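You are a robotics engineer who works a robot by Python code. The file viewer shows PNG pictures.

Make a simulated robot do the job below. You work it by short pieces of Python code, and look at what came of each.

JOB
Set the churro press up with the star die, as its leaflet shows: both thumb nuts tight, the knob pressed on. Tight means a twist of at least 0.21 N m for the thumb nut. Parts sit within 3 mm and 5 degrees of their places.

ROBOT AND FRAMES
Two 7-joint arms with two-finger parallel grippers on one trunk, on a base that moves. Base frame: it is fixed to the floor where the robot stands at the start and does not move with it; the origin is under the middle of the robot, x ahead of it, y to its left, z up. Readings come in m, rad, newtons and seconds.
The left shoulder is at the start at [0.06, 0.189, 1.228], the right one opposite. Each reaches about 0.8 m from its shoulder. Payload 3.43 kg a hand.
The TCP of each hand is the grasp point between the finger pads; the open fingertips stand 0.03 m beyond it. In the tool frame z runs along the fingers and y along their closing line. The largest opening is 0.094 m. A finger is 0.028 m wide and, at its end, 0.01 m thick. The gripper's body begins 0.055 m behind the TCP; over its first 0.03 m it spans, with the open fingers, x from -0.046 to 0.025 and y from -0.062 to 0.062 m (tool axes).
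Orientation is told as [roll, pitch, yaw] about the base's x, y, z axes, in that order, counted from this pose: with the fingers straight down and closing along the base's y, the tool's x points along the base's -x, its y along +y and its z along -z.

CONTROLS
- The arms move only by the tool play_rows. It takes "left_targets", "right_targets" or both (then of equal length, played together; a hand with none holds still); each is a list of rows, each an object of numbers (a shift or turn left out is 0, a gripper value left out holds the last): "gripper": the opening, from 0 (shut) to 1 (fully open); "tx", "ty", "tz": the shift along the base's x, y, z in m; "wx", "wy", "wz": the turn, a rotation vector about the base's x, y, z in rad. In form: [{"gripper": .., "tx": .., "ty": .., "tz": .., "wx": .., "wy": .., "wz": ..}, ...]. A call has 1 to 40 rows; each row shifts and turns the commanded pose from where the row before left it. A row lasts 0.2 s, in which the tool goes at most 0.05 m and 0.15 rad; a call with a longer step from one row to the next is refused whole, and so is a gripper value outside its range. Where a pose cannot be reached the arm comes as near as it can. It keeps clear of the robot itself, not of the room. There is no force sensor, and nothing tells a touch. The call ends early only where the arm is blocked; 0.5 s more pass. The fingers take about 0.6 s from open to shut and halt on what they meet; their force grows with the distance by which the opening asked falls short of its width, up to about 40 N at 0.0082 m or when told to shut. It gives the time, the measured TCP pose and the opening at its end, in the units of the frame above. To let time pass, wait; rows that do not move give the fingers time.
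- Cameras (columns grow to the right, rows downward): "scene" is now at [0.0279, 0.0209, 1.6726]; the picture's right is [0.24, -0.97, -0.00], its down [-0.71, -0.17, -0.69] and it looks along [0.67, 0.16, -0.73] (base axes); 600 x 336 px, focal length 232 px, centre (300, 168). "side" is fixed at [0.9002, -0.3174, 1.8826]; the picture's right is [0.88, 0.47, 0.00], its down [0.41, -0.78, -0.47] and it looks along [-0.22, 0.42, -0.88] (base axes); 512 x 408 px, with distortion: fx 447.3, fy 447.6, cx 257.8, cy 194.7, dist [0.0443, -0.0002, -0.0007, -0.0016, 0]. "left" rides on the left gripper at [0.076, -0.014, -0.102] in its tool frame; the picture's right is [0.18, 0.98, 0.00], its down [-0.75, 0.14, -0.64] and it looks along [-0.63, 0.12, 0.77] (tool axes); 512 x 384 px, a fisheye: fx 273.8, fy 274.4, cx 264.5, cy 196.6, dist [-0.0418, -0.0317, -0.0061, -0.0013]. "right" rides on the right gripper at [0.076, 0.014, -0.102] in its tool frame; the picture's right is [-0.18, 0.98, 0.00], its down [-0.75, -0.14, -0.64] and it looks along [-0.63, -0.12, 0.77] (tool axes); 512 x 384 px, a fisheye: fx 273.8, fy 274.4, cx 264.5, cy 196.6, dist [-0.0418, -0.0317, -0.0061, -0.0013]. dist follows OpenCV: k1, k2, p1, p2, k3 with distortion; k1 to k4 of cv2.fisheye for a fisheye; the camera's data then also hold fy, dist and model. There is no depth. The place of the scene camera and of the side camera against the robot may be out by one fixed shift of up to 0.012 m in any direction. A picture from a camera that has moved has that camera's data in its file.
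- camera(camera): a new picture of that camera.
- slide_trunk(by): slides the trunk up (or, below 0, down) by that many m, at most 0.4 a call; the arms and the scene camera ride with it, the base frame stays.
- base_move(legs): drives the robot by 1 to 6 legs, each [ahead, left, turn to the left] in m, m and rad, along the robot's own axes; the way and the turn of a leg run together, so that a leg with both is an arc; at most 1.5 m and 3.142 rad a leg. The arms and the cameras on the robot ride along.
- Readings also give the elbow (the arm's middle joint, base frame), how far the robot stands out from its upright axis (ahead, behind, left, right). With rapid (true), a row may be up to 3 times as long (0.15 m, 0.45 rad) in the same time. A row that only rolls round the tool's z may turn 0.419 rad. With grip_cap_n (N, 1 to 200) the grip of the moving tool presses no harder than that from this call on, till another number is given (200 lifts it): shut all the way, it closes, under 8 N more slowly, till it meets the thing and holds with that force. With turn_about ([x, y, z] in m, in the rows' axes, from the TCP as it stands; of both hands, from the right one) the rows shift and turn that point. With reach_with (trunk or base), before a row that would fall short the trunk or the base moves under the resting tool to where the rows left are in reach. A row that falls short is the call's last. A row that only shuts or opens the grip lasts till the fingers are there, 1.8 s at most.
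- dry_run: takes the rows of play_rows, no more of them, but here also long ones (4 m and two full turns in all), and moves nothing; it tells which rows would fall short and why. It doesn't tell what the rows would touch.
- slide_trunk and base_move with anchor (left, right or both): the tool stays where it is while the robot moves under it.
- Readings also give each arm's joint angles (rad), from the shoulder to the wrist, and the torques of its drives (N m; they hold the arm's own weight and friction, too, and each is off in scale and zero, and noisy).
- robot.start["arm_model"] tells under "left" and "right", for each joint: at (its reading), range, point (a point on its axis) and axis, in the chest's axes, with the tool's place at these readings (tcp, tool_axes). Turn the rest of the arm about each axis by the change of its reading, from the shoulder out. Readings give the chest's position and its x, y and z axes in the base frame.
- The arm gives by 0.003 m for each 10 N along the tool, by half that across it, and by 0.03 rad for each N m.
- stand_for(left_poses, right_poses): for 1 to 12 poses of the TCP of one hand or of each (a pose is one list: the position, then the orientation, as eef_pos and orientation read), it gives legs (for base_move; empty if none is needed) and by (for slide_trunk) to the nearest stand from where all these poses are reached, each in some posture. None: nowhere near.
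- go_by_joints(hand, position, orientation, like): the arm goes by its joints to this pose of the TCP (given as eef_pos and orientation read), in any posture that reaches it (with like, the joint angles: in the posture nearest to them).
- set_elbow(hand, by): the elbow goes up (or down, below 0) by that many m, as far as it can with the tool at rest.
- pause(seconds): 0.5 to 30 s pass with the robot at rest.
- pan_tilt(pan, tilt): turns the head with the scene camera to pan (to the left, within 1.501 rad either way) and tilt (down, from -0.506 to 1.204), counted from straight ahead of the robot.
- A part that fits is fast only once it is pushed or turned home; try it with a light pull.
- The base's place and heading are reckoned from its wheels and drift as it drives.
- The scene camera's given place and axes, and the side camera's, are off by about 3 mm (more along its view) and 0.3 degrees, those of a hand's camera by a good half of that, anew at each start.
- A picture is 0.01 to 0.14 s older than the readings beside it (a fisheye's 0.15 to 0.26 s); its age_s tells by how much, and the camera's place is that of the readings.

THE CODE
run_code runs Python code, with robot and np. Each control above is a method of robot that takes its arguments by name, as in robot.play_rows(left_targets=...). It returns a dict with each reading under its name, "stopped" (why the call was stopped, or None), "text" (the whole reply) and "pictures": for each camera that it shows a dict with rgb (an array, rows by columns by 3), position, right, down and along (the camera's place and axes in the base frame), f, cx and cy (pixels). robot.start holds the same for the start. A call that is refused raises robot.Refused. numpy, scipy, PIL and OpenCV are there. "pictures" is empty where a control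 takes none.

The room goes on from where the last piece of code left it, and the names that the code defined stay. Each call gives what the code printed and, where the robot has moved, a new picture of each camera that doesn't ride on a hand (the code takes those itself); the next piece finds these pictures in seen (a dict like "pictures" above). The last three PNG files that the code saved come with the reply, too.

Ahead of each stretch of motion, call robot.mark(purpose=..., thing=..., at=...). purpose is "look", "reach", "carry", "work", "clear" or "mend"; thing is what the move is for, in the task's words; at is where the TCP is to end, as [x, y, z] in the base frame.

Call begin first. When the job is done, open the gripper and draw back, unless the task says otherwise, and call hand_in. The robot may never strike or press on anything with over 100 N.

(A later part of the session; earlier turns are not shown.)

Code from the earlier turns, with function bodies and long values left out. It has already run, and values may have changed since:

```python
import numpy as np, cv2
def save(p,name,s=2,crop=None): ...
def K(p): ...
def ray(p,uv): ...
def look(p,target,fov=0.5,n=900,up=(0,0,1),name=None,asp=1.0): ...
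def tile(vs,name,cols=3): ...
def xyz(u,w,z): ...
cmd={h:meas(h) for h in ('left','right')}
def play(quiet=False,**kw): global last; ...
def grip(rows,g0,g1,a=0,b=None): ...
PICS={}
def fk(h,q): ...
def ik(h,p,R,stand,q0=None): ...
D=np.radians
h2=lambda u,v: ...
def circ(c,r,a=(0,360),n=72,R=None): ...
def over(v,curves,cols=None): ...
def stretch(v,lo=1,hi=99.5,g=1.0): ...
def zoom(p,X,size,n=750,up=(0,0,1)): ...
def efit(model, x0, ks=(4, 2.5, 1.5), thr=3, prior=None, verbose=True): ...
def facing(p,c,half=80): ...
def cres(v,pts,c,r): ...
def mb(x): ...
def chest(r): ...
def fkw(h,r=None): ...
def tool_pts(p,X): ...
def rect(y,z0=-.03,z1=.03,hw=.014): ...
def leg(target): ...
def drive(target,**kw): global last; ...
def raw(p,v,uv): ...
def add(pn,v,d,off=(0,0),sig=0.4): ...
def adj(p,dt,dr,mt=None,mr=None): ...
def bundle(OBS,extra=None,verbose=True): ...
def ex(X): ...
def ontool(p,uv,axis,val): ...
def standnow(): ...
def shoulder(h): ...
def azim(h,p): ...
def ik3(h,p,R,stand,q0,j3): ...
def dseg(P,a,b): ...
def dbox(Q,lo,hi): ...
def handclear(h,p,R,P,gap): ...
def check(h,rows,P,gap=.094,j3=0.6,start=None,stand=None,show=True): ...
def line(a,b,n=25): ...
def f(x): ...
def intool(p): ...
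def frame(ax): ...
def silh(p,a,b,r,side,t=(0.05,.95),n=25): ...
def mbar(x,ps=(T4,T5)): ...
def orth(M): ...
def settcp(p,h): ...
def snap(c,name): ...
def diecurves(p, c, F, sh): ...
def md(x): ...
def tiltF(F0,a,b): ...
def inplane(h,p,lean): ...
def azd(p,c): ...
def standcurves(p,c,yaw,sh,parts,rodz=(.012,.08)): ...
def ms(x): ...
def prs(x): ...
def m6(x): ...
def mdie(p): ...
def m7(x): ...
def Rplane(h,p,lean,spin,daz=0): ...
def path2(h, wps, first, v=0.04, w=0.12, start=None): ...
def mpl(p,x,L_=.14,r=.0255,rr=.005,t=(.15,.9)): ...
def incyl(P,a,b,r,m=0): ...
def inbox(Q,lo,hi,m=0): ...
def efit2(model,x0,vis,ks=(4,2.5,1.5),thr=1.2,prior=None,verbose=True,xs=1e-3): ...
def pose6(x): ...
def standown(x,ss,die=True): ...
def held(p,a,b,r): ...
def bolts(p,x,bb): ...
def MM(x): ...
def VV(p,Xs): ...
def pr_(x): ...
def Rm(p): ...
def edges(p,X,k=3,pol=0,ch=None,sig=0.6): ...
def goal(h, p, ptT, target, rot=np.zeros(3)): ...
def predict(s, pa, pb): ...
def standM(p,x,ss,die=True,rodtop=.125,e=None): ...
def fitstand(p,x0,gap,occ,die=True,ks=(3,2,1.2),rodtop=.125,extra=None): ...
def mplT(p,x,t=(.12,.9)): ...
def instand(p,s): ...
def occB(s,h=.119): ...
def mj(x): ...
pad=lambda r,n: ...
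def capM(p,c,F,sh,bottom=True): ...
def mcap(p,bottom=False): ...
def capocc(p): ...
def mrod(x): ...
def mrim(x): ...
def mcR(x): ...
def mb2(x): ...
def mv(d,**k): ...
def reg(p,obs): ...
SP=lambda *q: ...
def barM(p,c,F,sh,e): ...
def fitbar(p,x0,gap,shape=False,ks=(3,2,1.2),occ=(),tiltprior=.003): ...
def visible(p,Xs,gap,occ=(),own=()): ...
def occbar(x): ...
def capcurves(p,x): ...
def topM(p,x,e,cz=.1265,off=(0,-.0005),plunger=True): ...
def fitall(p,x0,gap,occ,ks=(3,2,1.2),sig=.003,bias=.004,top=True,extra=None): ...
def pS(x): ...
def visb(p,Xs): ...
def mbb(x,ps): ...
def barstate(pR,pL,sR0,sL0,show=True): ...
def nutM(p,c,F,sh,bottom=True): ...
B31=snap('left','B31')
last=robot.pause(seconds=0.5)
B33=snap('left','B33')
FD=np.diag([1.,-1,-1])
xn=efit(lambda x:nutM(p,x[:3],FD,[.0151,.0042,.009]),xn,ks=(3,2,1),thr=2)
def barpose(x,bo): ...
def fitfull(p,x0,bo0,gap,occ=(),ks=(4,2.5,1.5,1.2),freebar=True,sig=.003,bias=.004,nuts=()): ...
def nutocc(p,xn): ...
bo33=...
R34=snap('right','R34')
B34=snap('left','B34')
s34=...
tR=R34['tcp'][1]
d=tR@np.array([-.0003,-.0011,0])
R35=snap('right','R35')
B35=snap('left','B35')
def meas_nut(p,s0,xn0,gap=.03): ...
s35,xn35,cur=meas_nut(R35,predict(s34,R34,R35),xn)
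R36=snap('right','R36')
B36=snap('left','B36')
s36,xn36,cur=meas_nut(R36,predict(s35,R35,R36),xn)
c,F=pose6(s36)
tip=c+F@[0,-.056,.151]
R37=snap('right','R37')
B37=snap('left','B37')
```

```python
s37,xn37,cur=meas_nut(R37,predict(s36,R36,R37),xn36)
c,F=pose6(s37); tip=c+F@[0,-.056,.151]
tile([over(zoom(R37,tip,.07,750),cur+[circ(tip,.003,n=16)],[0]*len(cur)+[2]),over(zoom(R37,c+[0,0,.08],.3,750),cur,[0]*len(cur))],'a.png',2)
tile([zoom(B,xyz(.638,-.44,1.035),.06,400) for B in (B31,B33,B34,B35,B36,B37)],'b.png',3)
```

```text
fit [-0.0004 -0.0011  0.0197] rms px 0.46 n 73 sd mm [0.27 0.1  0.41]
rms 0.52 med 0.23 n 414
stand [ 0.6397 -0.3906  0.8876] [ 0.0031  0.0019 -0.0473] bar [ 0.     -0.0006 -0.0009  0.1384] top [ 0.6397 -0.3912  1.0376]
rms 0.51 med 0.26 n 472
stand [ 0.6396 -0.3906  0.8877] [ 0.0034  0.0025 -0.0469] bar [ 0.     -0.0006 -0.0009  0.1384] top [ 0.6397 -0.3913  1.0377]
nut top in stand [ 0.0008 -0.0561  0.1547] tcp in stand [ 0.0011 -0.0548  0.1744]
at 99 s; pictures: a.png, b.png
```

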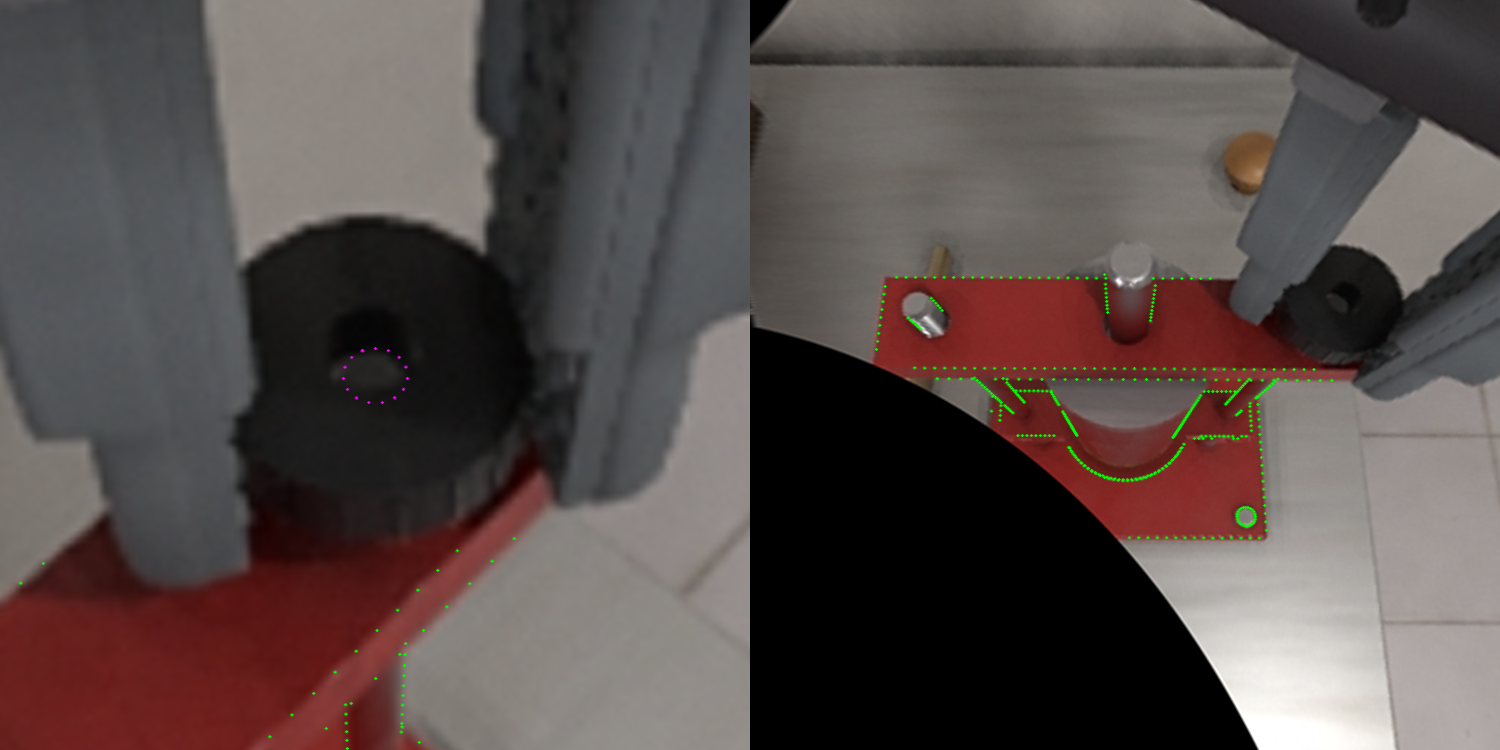

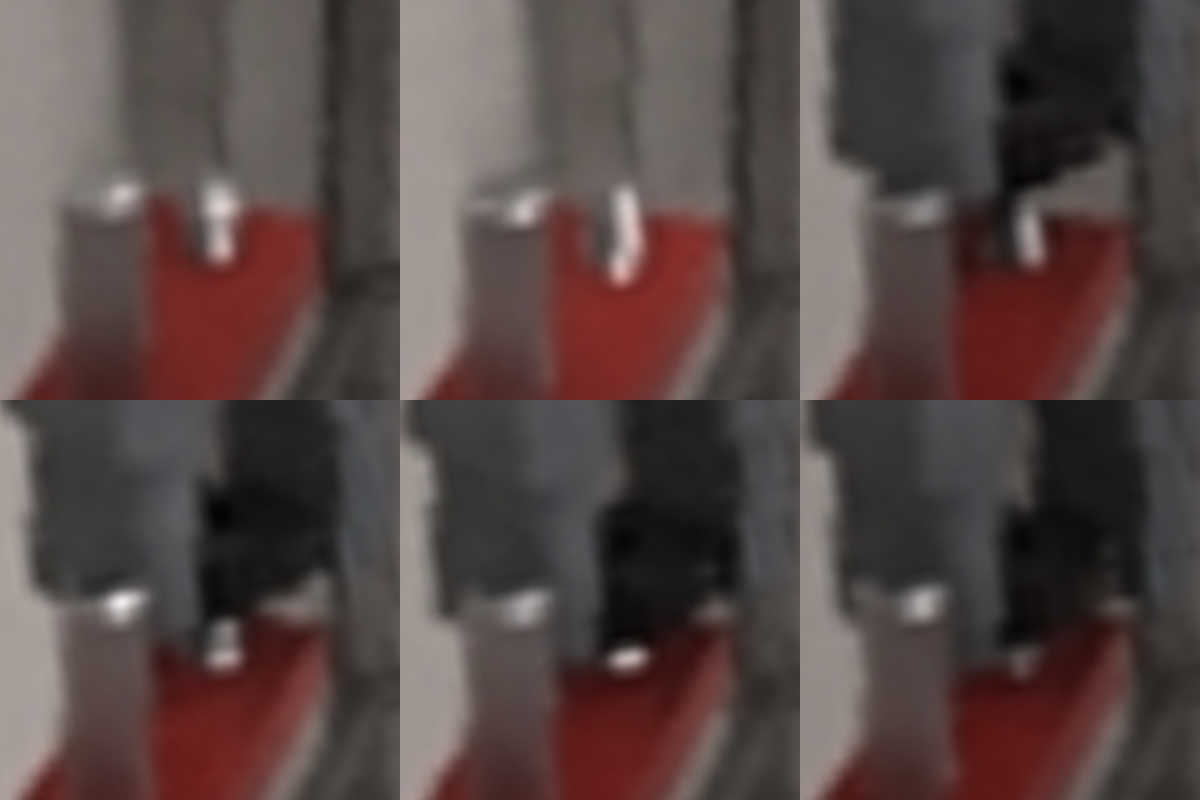

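```python
rows=[dict(wz=-.405) for _ in range(6)]
rows[0].update(tx=-.001,ty=.0006)
play(right=rows+[dict(),dict()])
R38=snap('right','R38'); B38=snap('left','B38')
s38,xn38,cur=meas_nut(R38,predict(s36,R36,R38),xn36)
c,F=pose6(s38); tip=c+F@[0,-.056,.151]
tile([over(zoom(R38,tip,.07,750),cur+[circ(tip,.003,n=16)],[0]*len(cur)+[2]),zoom(B38,xyz(.638,-.44,1.045),.10,750)],'a.png',2)
```

```text
right t 100.6 pos [ 0.7677 -0.1315  1.0615] uw [ 0.6379 -0.447   1.0615] err mm [0.2 0.1 3.3] rot [0.004  0.0011 0.0033] gap 0.0272 
  q [0.337, 0.117, 0.466, 2.154, 0.012, 0.407, 2.808] tq [-0.01, -5.45, -7.43, -1.37, -0.22, 0.53, 0.05] stopped None
R38 camtcp-cmd [2.3 1.4 3.2] [0.0041 0.0029 0.0057] read-cmd [0.2 0.1 3.3]
B38 camtcp-cmd [-1.   0.5  1.1] [-0.0028 -0.0024  0.0009] read-cmd [ 0.2  1.5 -0.2]
fit [ 0.0005 -0.0009  0.0184] rms px 0.35 n 77 sd mm [0.2  0.07 0.31]
rms 0.39 med 0.19 n 480
stand [ 0.6423 -0.3895  0.8874] [ 0.0031 -0.0016 -0.0202] bar [ 0.     -0.0006 -0.0009  0.1384] top [ 0.6418 -0.3898  1.0374]
rms 0.42 med 0.2 n 518
stand [ 0.6422 -0.3894  0.8872] [ 0.0025 -0.0021 -0.0201] bar [ 0.     -0.0006 -0.0009  0.1384] top [ 0.6418 -0.3896  1.0372]
nut top in stand [ 0.0002 -0.0562  0.1559] tcp in stand [-0.0002 -0.0572  0.1743]
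at 101 s; pictures: scene, side, a.png
```

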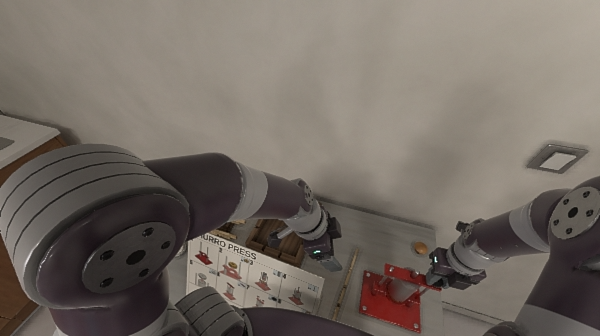

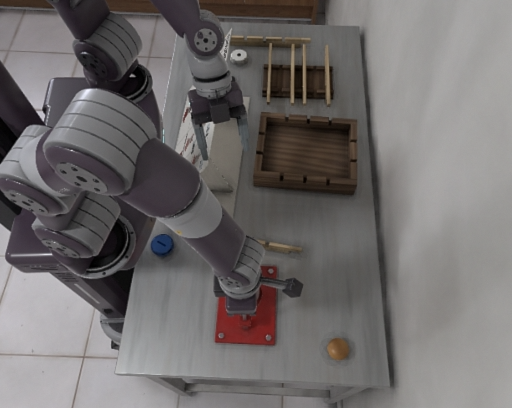

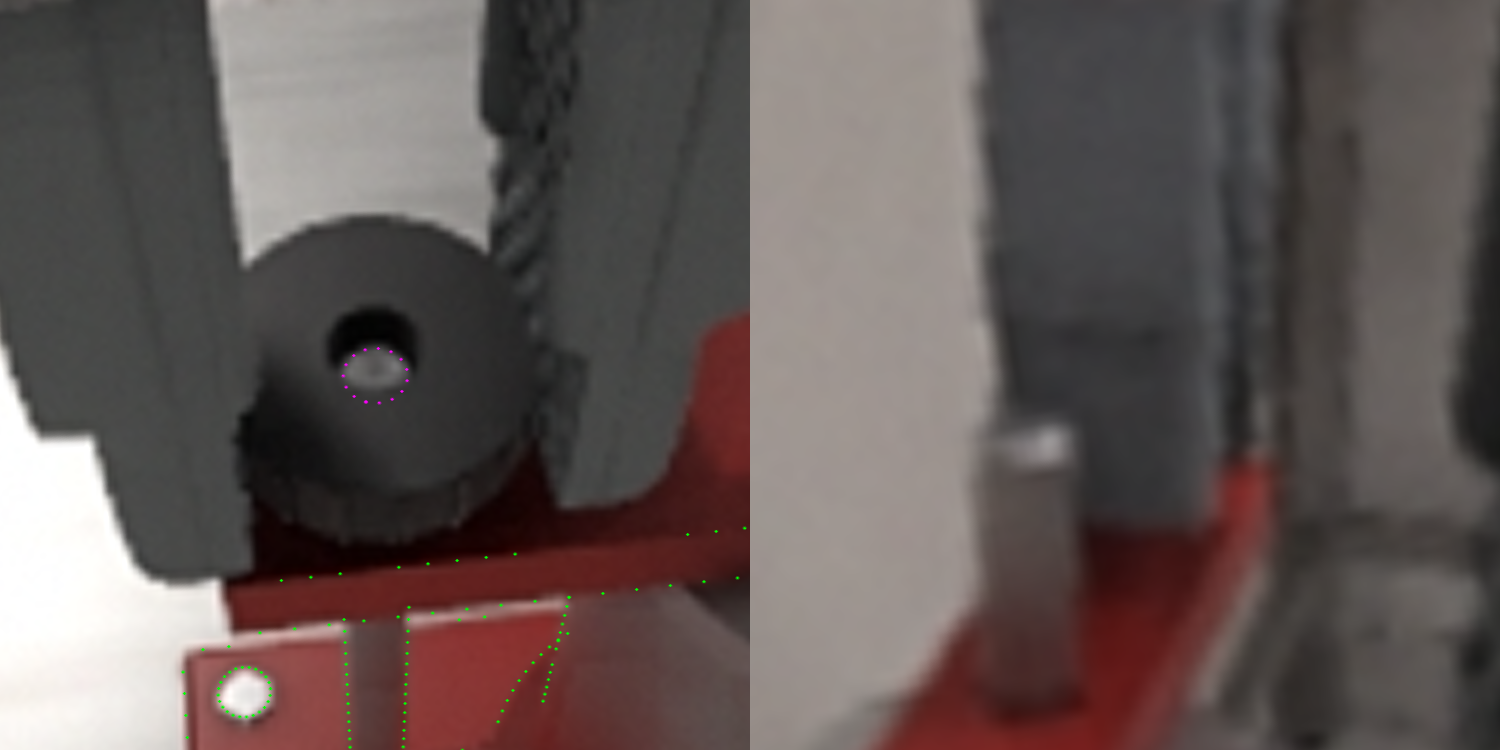

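```python
vs=[]
for p in (R35,R36,R37,R38):
    v=zoom(intool(p),xn,.02,375,up=(0,0,-1)); v=dict(v); im=v['rgb'].astype(float); lo,hi=np.percentile(im,1),np.percentile(im,99.5); v['rgb']=np.clip((im-lo)/(hi-lo)*255,0,255).astype(np.uint8); vs.append(v)
tile(vs,'a.png',4)
tile([PICS[n] for n in ['b1','b2','b3','b4','r1','b5']],'b.png',3)
```

```text
at 101 s; pictures: a.png, b.png
```

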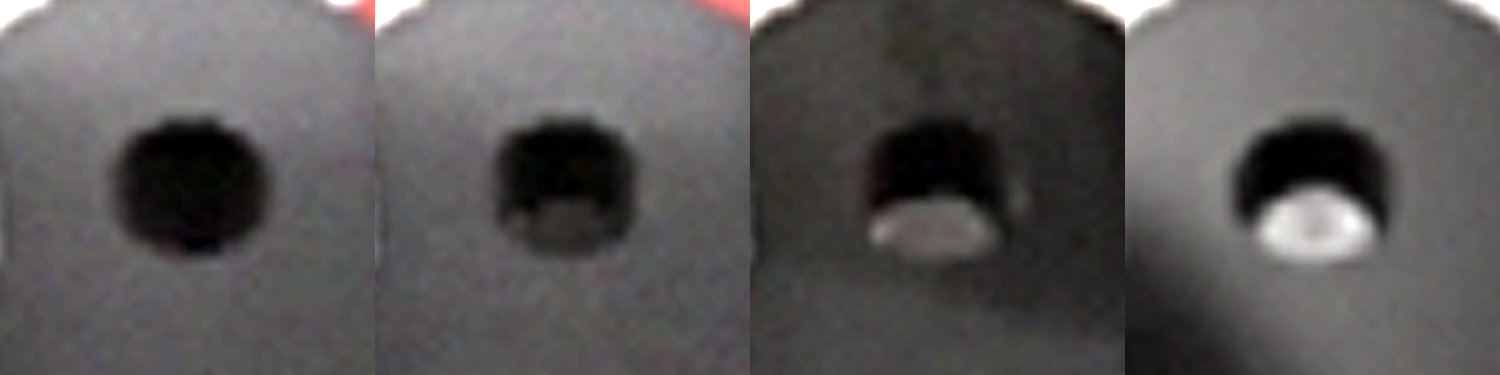

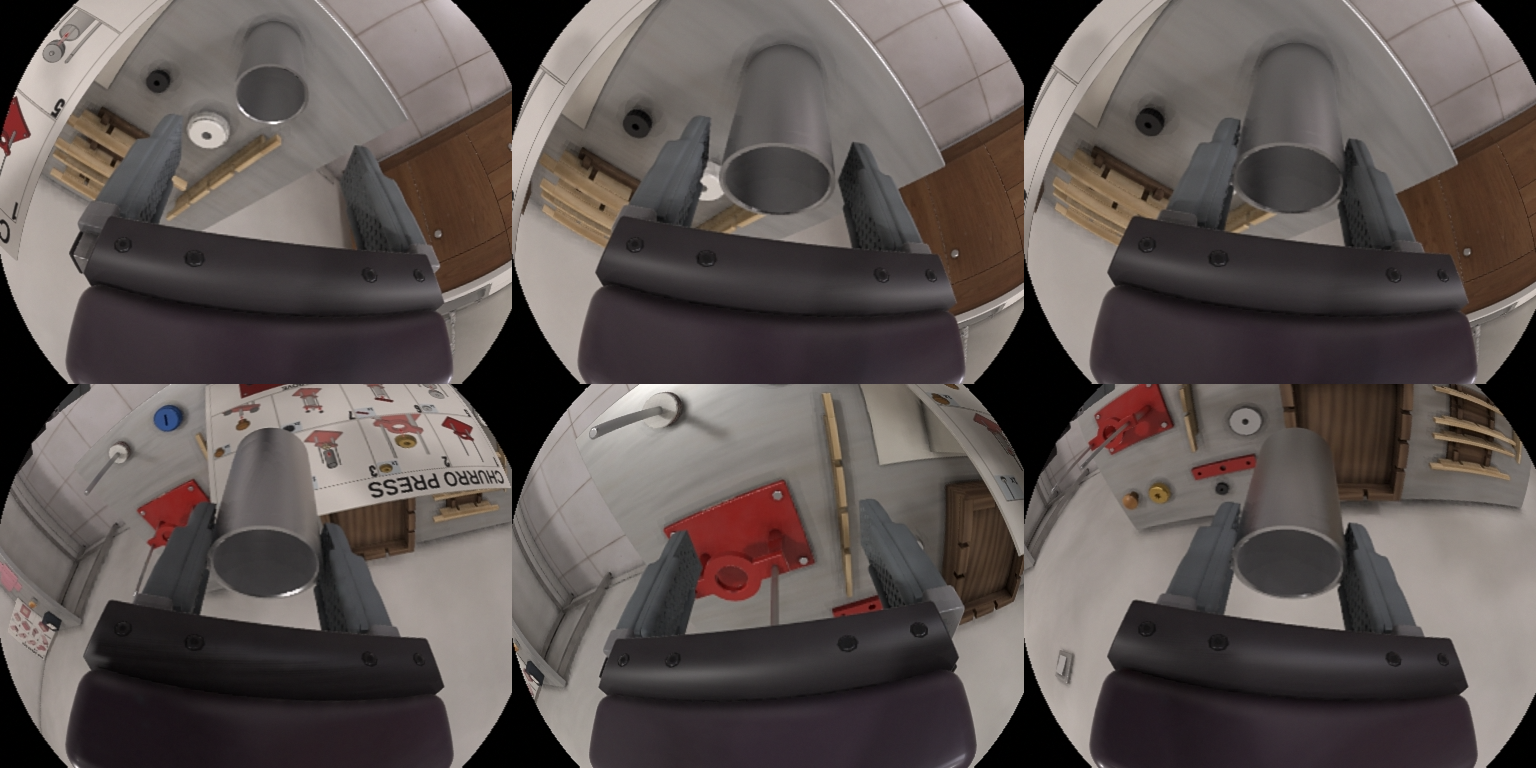

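```python
p=PICS['b4']
v1=look(p,p['position']+ray(p,(400,20))*.25,D(60),900,up=(0,0,1))
p0_=robot.start['pictures']['scene']
save(v1,'a.png',1); save(p0_,'b.png',2.5)
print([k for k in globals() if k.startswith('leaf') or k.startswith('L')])
```

```text
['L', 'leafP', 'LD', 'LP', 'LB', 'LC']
at 101 s; pictures: a.png, b.png
```

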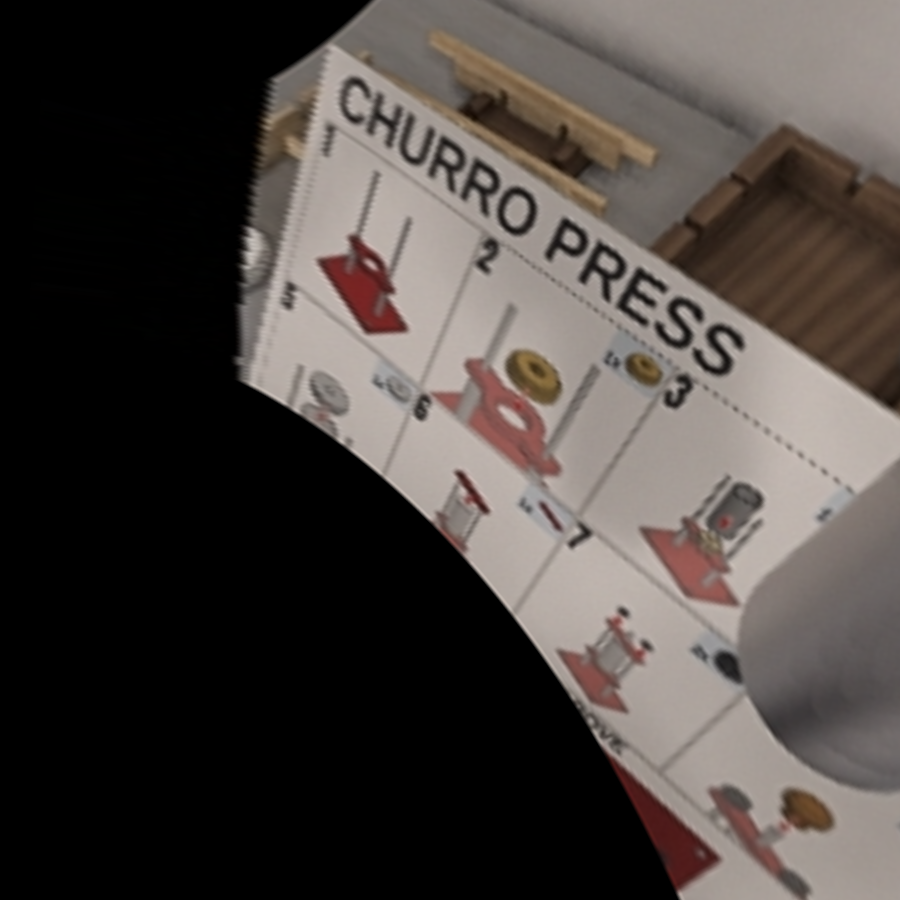

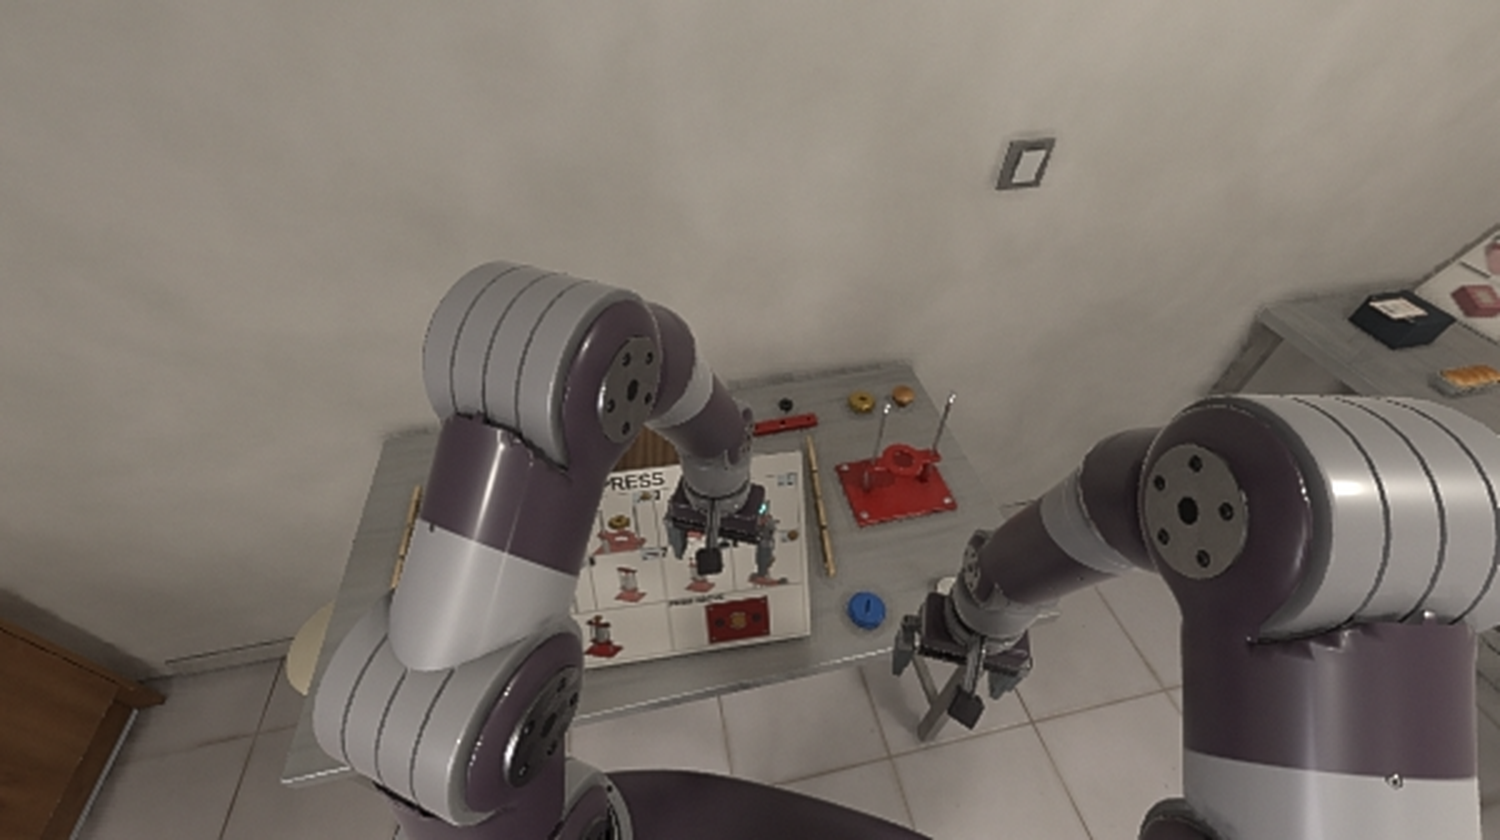

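```python
def tq(h): return last[h+'_joint torques'][6]
def regrip(h,n=14,step=.405,dz=0,cap=15,gap=.040):
    rows=[dict(gripper=gap/.094)]+[dict(wz=step,tz=dz/n) for _ in range(n)]+[dict(),dict(gripper=0.)]
    play(**{h:rows},grip_cap_n=cap)
def turn(h,n=14,step=.405,dz=0,**k):
    play(**{h:[dict(wz=-step,tz=dz/n) for _ in range(n)]+[dict()]},**k)
regrip('right',dz=.0005)
R39=snap('right','R39')
turn('right',dz=-.001)
R40=snap('right','R40')
def holes(ps,name='a.png'):
    vs=[]
    for p in ps:
        v=zoom(intool(p),xn,.04,375,up=(0,0,-1)); v=dict(v); im=v['rgb'].astype(float); lo,hi=np.percentile(im,1),np.percentile(im,99.5); v['rgb']=np.clip((im-lo)/(hi-lo)*255,0,255).astype(np.uint8); vs.append(v)
    tile(vs,name,4)
holes([R36,R39,R38,R40])
s39,xn39,cur=meas_nut(R39,predict(s36,R36,R39),xn36-[0,0,.002])
s40,xn40,cur=meas_nut(R40,predict(s38,R38,R40),xn39)
```

```text
right t 105.9 pos [ 0.7668 -0.1313  1.0599] uw [ 0.6371 -0.4464  1.0599] err mm [-0.7  0.3  1.2] rot [-0.0026  0.0033  0.0013] gap 0.0286 
  q [0.328, 0.103, 0.492, 2.14, -0.005, 0.407, -2.834] tq [-0.89, -6.88, -10.1, -3.11, 0.13, -0.11, -0.04] stopped None
R39 camtcp-cmd [2.1 0.5 1.7] [-0.0014  0.0024  0.0032] read-cmd [-0.7  0.3  1.2]
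right t 109.2 pos [ 0.7665 -0.133   1.0588] uw [ 0.6361 -0.4478  1.0588] err mm [-1.  -1.4  1.1] rot [ 0.0048  0.0038 -0.0028] gap 0.0271 
  q [0.337, 0.11, 0.515, 2.128, 0.012, 0.394, 2.813] tq [-0.24, -7.93, -12.15, -4.42, -0.06, -0.43, 0.08] stopped None
R40 camtcp-cmd [0.9 0.  1.2] [0.0028 0.0058 0.0004] read-cmd [-1.  -1.4  1.1]
fit [ 0.0011 -0.001   0.0181] rms px 0.34 n 47 sd mm [0.27 0.08 0.38]
rms 0.43 med 0.19 n 384
stand [ 0.6419 -0.3917  0.8876] [ 0.001  -0.004   0.0097] bar [ 0.     -0.0006 -0.0009  0.1384] top [ 0.6413 -0.3916  1.0376]
rms 0.4 med 0.19 n 375
stand [ 0.6419 -0.3917  0.8876] [ 0.0008 -0.0038  0.01  ] bar [ 0.     -0.0006 -0.0009  0.1384] top [ 0.6413 -0.3916  1.0376]
nut top in stand [-0.0007 -0.0556  0.1547] tcp in stand [-0.0021 -0.0559  0.1728]
fit [ 0.0017 -0.001   0.017 ] rms px 0.33 n 74 sd mm [0.16 0.06 0.25]
rms 0.43 med 0.2 n 532
stand [ 0.6412 -0.3898  0.8876] [ 0.0018 -0.0015 -0.0139] bar [ 0.     -0.0006 -0.0009  0.1384] top [ 0.6409 -0.3899  1.0376]
rms 0.42 med 0.2 n 522
stand [ 0.6412 -0.3898  0.8876] [ 0.002  -0.0013 -0.0138] bar [ 0.     -0.0006 -0.0009  0.1384] top [ 0.6409 -0.39    1.0376]
nut top in stand [-0.0001 -0.0562  0.1545] tcp in stand [-0.0016 -0.0574  0.1715]
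at 109 s; pictures: scene, side, a.png
```

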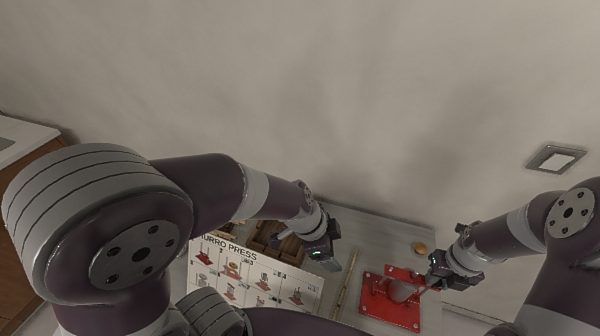

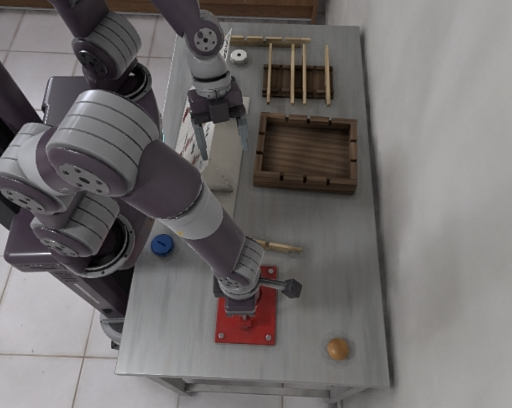

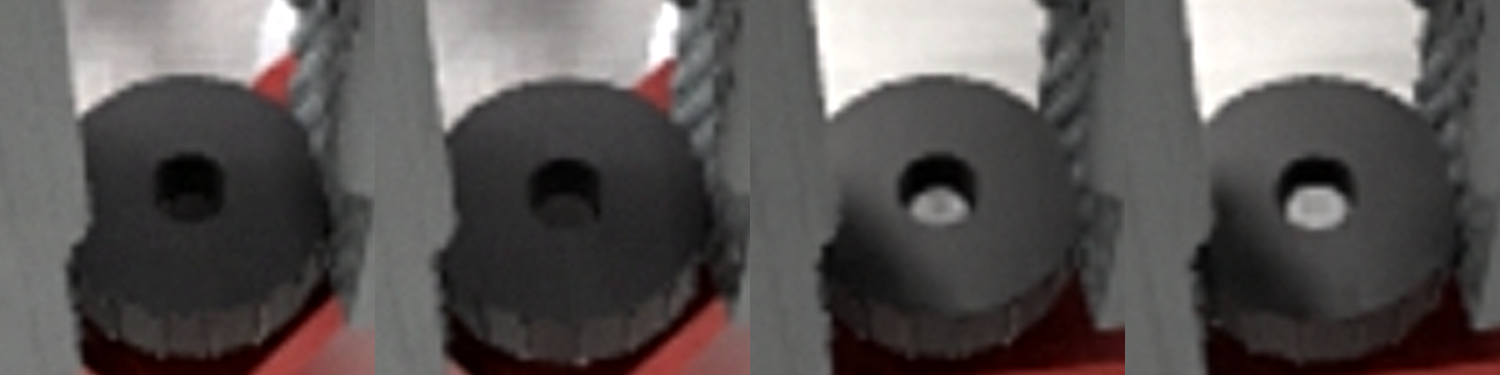

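```python
regrip('right',dz=.001)
turn('right',dz=-.001)
R41=snap('right','R41')
s41,xn41,cur=meas_nut(R41,predict(s40,R40,R41),xn40)
holes([R38,R40,R41])
```

```text
right t 114.4 pos [ 0.7673 -0.1307  1.0596] uw [ 0.6378 -0.4461  1.0596] err mm [-0.2  0.9  0.9] rot [ 0.002  -0.0002 -0.0027] gap 0.0284 
  q [0.335, 0.094, 0.527, 2.126, 0.007, 0.393, -2.847] tq [0.26, -7.59, -11.22, -3.42, -0.5, -0.14, -0.01] stopped None
right t 117.6 pos [ 0.7674 -0.1313  1.0588] uw [ 0.6377 -0.4467  1.0588] err mm [-0.1  0.3  1.1] rot [ 0.0032 -0.0017 -0.0017] gap 0.0273 
  q [0.333, 0.091, 0.536, 2.121, 0.01, 0.391, 2.82] tq [-0.48, -7.78, -10.85, -2.36, 0.36, 0.49, 0.04] stopped None
R41 camtcp-cmd [2.5 0.1 0.6] [ 0.0039  0.0008 -0.0005] read-cmd [-0.1  0.3  1.1]
fit [ 0.0013 -0.001   0.0176] rms px 0.29 n 71 sd mm [0.14 0.05 0.23]
rms 0.7 med 0.5 n 339
stand [ 0.6426 -0.3906  0.887 ] [-0.0035 -0.0029 -0.0324] bar [ 0.     -0.0006 -0.0009  0.1384] top [ 0.6424 -0.3899  1.037 ]
rms 0.69 med 0.49 n 335
stand [ 0.6427 -0.3906  0.8869] [-0.0037 -0.0033 -0.0337] bar [ 0.     -0.0006 -0.0009  0.1384] top [ 0.6425 -0.3899  1.0369]
nut top in stand [ 0.0006 -0.057   0.1535] tcp in stand [-0.0006 -0.0582  0.1711]
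at 118 s; pictures: scene, side, a.png
```

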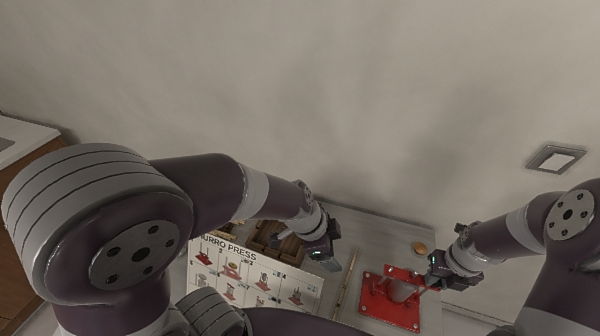

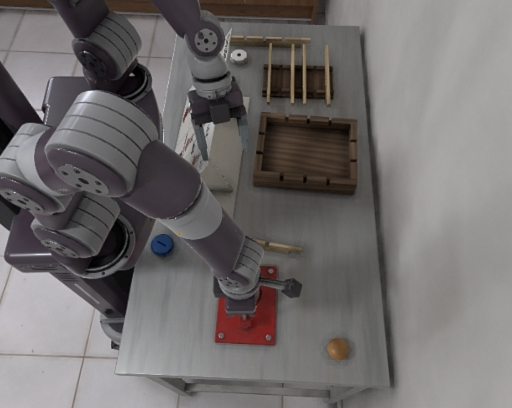

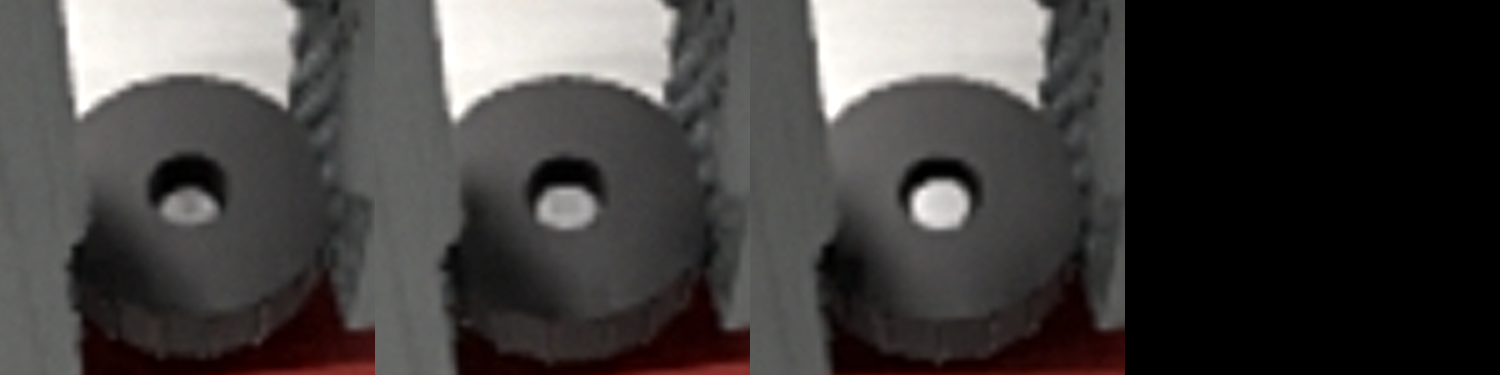

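```python
def stroke(h,parts,dzr=-.00007):
    for n in parts:
        play(**{h:[dict(wz=-.405,tz=dzr) for _ in range(n)]})
        if abs(tq(h))>.17 or last['stopped']: print('torque up',tq(h)); return True
    return False
regrip('right',dz=.0006)
hit=stroke('right',[5,5,4])
R42=snap('right','R42')
holes([R38,R40,R41,R42])
```

```text
right t 122.9 pos [ 0.7672 -0.1312  1.0589] uw [ 0.6375 -0.4465  1.0589] err mm [-0.3  0.4  0.6] rot [ 0.002  -0.0002 -0.0017] gap 0.0284 
  q [0.33, 0.087, 0.548, 2.11, -0.002, 0.398, -2.834] tq [-0.75, -7.8, -11.49, -3.96, -0.01, -0.28, -0.03] stopped None
right t 124.5 pos [ 0.7672 -0.1313  1.0586] uw [ 0.6375 -0.4466  1.0586] err mm [-0.3  0.3  0.6] rot [ 0.0037 -0.0035 -0.0048] gap 0.0268 
  q [0.332, 0.084, 0.55, 2.114, 0.0, 0.389, -0.815] tq [-0.05, -7.08, -10.45, -2.8, -0.18, 0.31, -0.1] stopped None
right t 126.0 pos [ 0.7673 -0.131   1.0577] uw [ 0.6377 -0.4463  1.0577] err mm [-0.2  0.6  0.1] rot [-0.0052  0.0027 -0.0088] gap 0.0268 
  q [0.328, 0.082, 0.559, 2.103, -0.012, 0.398, 1.232] tq [-0.44, -6.03, -8.89, -2.07, 0.03, 0.36, -0.08] stopped None
right t 127.3 pos [ 0.7675 -0.1312  1.0574] uw [ 0.6378 -0.4466  1.0574] err mm [0.  0.4 0.1] rot [ 0.0012  0.0041 -0.0028] gap 0.0268 
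  q [0.333, 0.099, 0.527, 2.119, 0.005, 0.401, 2.826] tq [-0.36, -6.21, -8.76, -1.86, 0.03, 0.42, 0.04] stopped None
R42 camtcp-cmd [ 1.9 -1.1 -0.1] [-0.0007  0.0049 -0.0025] read-cmd [0.  0.4 0.1]
at 127 s; pictures: scene, side, a.png
```

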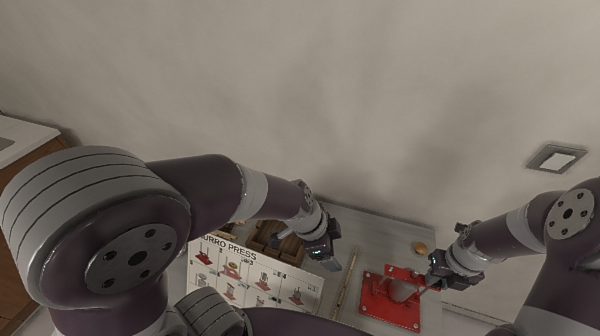

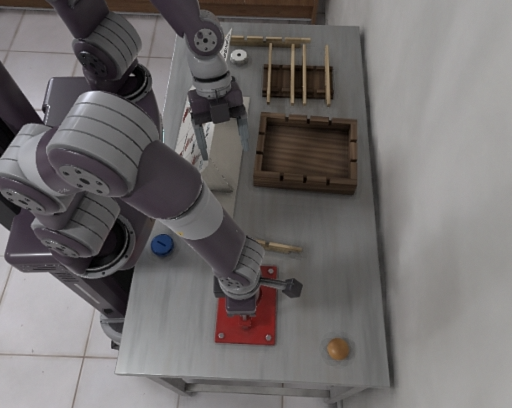

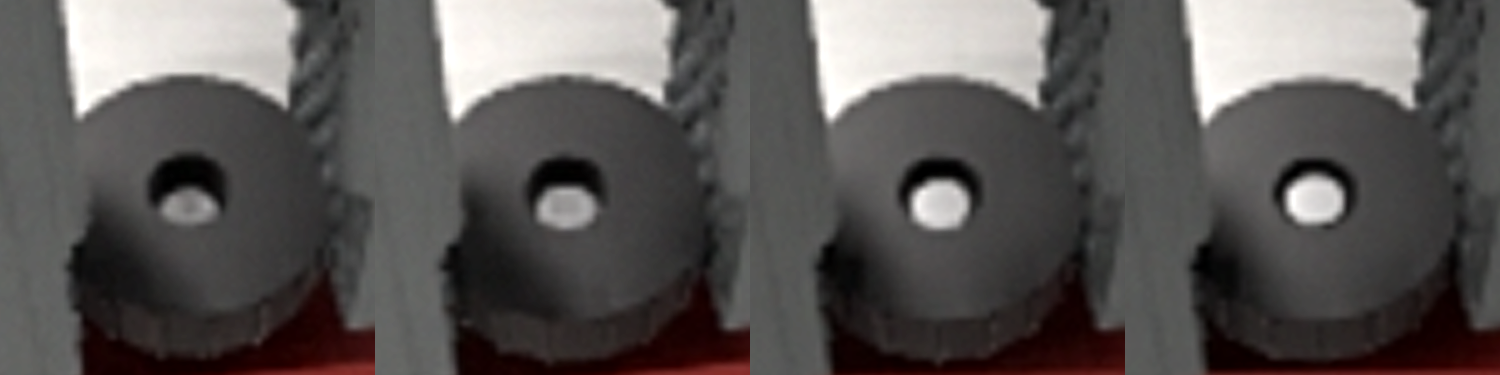

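```python
regrip('right',dz=.0006)
hit=stroke('right',[4,4,3,3])
R43=snap('right','R43')
holes([R40,R41,R42,R43])
```

```text
right t 132.5 pos [ 0.7668 -0.1309  1.0562] uw [ 0.6373 -0.446   1.0562] err mm [-0.7  0.7 -1.7] rot [0.0001 0.001  0.0023] gap 0.0289 
  q [0.337, 0.103, 0.541, 2.117, 0.009, 0.382, -2.854] tq [0.52, -7.29, -11.48, -3.49, -0.22, 0.09, -0.09] stopped None
right t 133.9 pos [ 0.7671 -0.131   1.0559] uw [ 0.6375 -0.4463  1.0559] err mm [-0.4  0.6 -1.8] rot [ 0.0007 -0.0021 -0.0018] gap 0.0286 
  q [0.335, 0.103, 0.541, 2.117, 0.003, 0.377, -1.223] tq [-0.41, -7.17, -12.4, -4.57, -0.21, -0.16, 0.03] stopped None
right t 135.3 pos [ 0.7671 -0.1311  1.0552] uw [ 0.6375 -0.4464  1.0552] err mm [-0.4  0.5 -2.2] rot [-0.0031 -0.0003 -0.0048] gap 0.0273 
  q [0.328, 0.099, 0.548, 2.115, -0.012, 0.379, 0.421] tq [0.08, -7.51, -10.45, -2.9, 0.15, 0.1, 0.08] stopped None
right t 136.4 pos [ 0.7676 -0.1308  1.0549] uw [ 0.6381 -0.4463  1.0549] err mm [ 0.1  0.8 -2.3] rot [ 0.0006  0.0031 -0.0037] gap 0.0273 
  q [0.332, 0.101, 0.553, 2.105, -0.005, 0.386, 1.623] tq [0.15, -6.58, -9.84, -2.46, -0.36, 0.25, 0.08] stopped None
right t 137.5 pos [ 0.7676 -0.1301  1.0558] uw [ 0.6384 -0.4457  1.0558] err mm [ 0.1  1.5 -1.2] rot [ 0.003   0.0028 -0.0048] gap 0.0273 
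  q [0.333, 0.099, 0.555, 2.103, 0.007, 0.386, 2.826] tq [-0.21, -6.79, -10.22, -2.64, 0.0, 0.37, -0.13] stopped None
R43 camtcp-cmd [ 1.   0.8 -1.6] [ 0.0019  0.0041 -0.0027] read-cmd [ 0.1  1.5 -1.2]
at 138 s; pictures: scene, side, a.png
```

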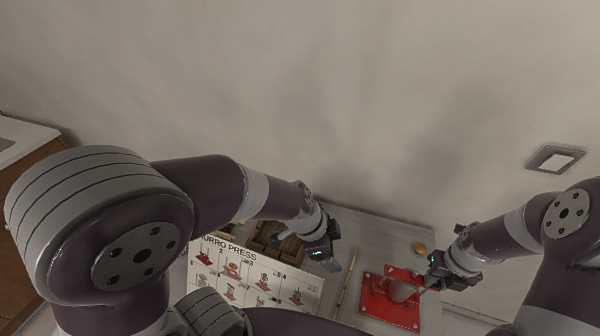

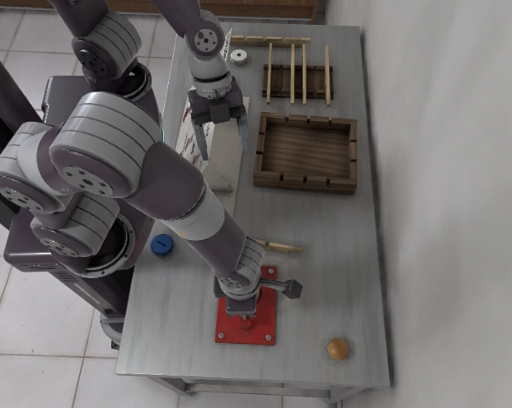

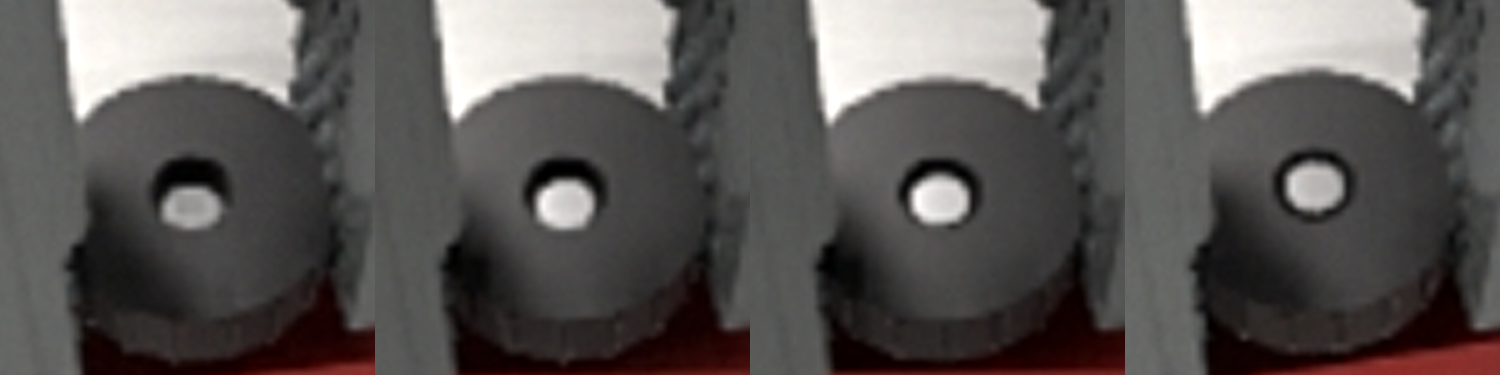

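```python
s0=s40.copy(); 
s43,xn43,cur=meas_nut(R43,predict(s40,R40,R43),xn41-[0,0,.001])
B43=snap('left','B43'); Sd=snap('side','Sd43')
c,F=pose6(s43); tip=c+F@[0,-.056,.151]
tile([over(zoom(R43,tip,.07,750),cur,[0]*len(cur)),zoom(B43,xyz(.638,-.44,1.045),.10,750)],'a.png',2)
print(last['chest position'])
```

```text
fit [ 0.0006 -0.001   0.0175] rms px 0.32 n 52 sd mm [0.16 0.07 0.26]
rms 0.44 med 0.2 n 389
stand [ 0.6398 -0.3893  0.887 ] [ 0.0014 -0.0028  0.0043] bar [ 0.     -0.0006 -0.0009  0.1384] top [ 0.6394 -0.3893  1.037 ]
rms 0.48 med 0.25 n 467
stand [ 0.6398 -0.3893  0.887 ] [ 0.0023 -0.0033  0.0037] bar [ 0.     -0.0006 -0.0009  0.1384] top [ 0.6392 -0.3894  1.037 ]
nut top in stand [-0.0001 -0.0563  0.1509] tcp in stand [-0.0005 -0.0574  0.1684]
B43 camtcp-cmd [-0.8  0.1  1. ] [-0.0025 -0.0022  0.0009] read-cmd [-1.   0.4  1.2]
[0.3544, -0.0477, 1.2373]
at 138 s; pictures: a.png
```

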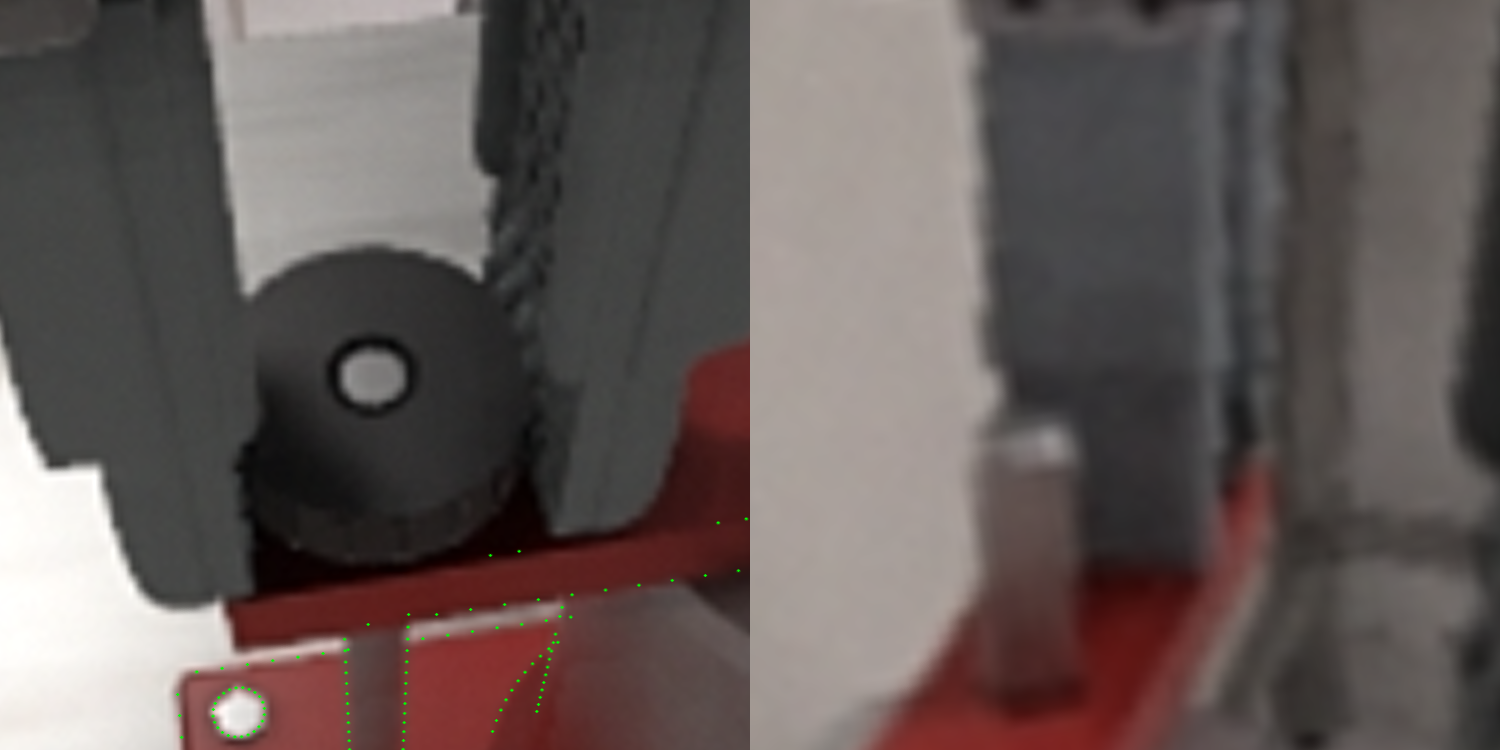

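```python
rows=[dict(gripper=.040/.094)]+[dict(wz=.405,tz=(.0025 if i==0 else 0)) for i in range(14)]+[dict(),dict(gripper=0.)]
play(right=rows,grip_cap_n=15)
R44=snap('right','R44')
hit=stroke('right',[3,3,3],dzr=-.00003)
R45=snap('right','R45')
holes([R42,R43,R44,R45])
```

```text
Traceback (most recent call last):
  File "code106", line 2, in <module>
    play(right=rows,grip_cap_n=15)
    ~~~~^^^^^^^^^^^^^^^^^^^^^^^^^^
  File "code6", line 42, in play
    last=robot.play_rows(**args)
Refused: row 2 steps farther than a row can; nothing moved
at 138 s; pictures: scene, side
```

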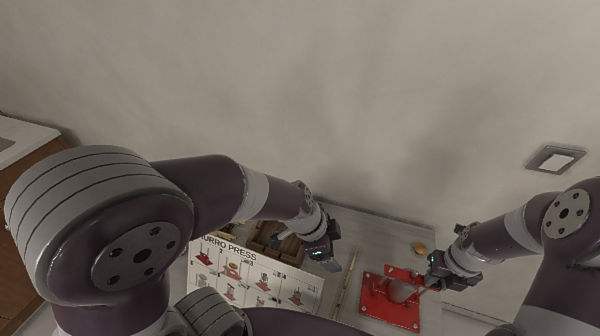

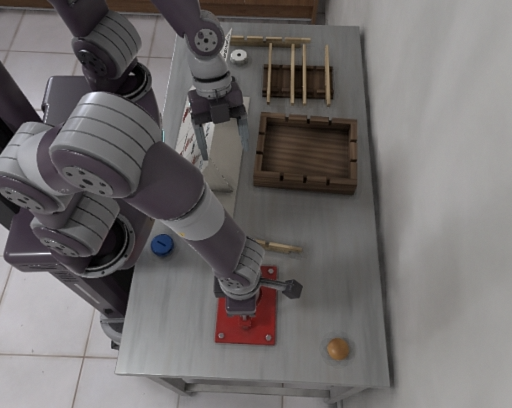

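```python
rows=[dict(gripper=.040/.094)]+[dict(wz=.405,tz=(.00085 if i<3 else 0)) for i in range(14)]+[dict(),dict(gripper=0.)]
play(right=rows,grip_cap_n=15)
R44=snap('right','R44')
hit=stroke('right',[3,3,3],dzr=-.00003)
R45=snap('right','R45')
holes([R42,R43,R44,R45])
```

```text
right t 142.9 pos [ 0.7666 -0.132   1.0577] uw [ 0.6367 -0.447   1.0577] err mm [-0.9 -0.4 -1.8] rot [ 0.0083  0.0021 -0.0038] gap 0.0283 
  q [0.339, 0.087, 0.555, 2.108, 0.019, 0.389, -2.864] tq [0.24, -7.56, -11.22, -2.85, -0.41, 0.29, 0.05] stopped None
R44 camtcp-cmd [ 0.4 -0.9 -2.4] [ 0.0069  0.0041 -0.0008] read-cmd [-0.9 -0.4 -1.8]
right t 144.0 pos [ 0.7682 -0.1312  1.0576] uw [ 0.6384 -0.4469  1.0576] err mm [ 0.7  0.4 -1.8] rot [ 0.0048 -0.0029 -0.0088] gap 0.0275 
  q [0.335, 0.089, 0.552, 2.112, 0.009, 0.384, -1.628] tq [0.52, -7.34, -10.11, -2.4, -0.33, 0.45, 0.03] stopped None
right t 145.1 pos [ 0.7679 -0.131   1.0573] uw [ 0.6383 -0.4466  1.0573] err mm [ 0.4  0.6 -2. ] rot [-0.0019 -0.0061 -0.0068] gap 0.0274 
  q [0.33, 0.087, 0.555, 2.112, -0.01, 0.38, -0.394] tq [0.27, -6.21, -8.47, -1.18, -0.2, 0.85, 0.0] stopped None
right t 146.1 pos [ 0.768  -0.1308  1.0571] uw [ 0.6384 -0.4465  1.0571] err mm [ 0.5  0.8 -2.1] rot [ 0.     -0.      0.0053] gap 0.0274 
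  q [0.332, 0.086, 0.559, 2.107, -0.003, 0.387, 0.805] tq [0.38, -6.65, -9.59, -2.02, -0.11, 0.73, 0.11] stopped None
R45 camtcp-cmd [ 0.9  0.2 -2.2] [-0.0011 -0.0013  0.0054] read-cmd [ 0.5  0.8 -2.1]
at 146 s; pictures: scene, side, a.png
```

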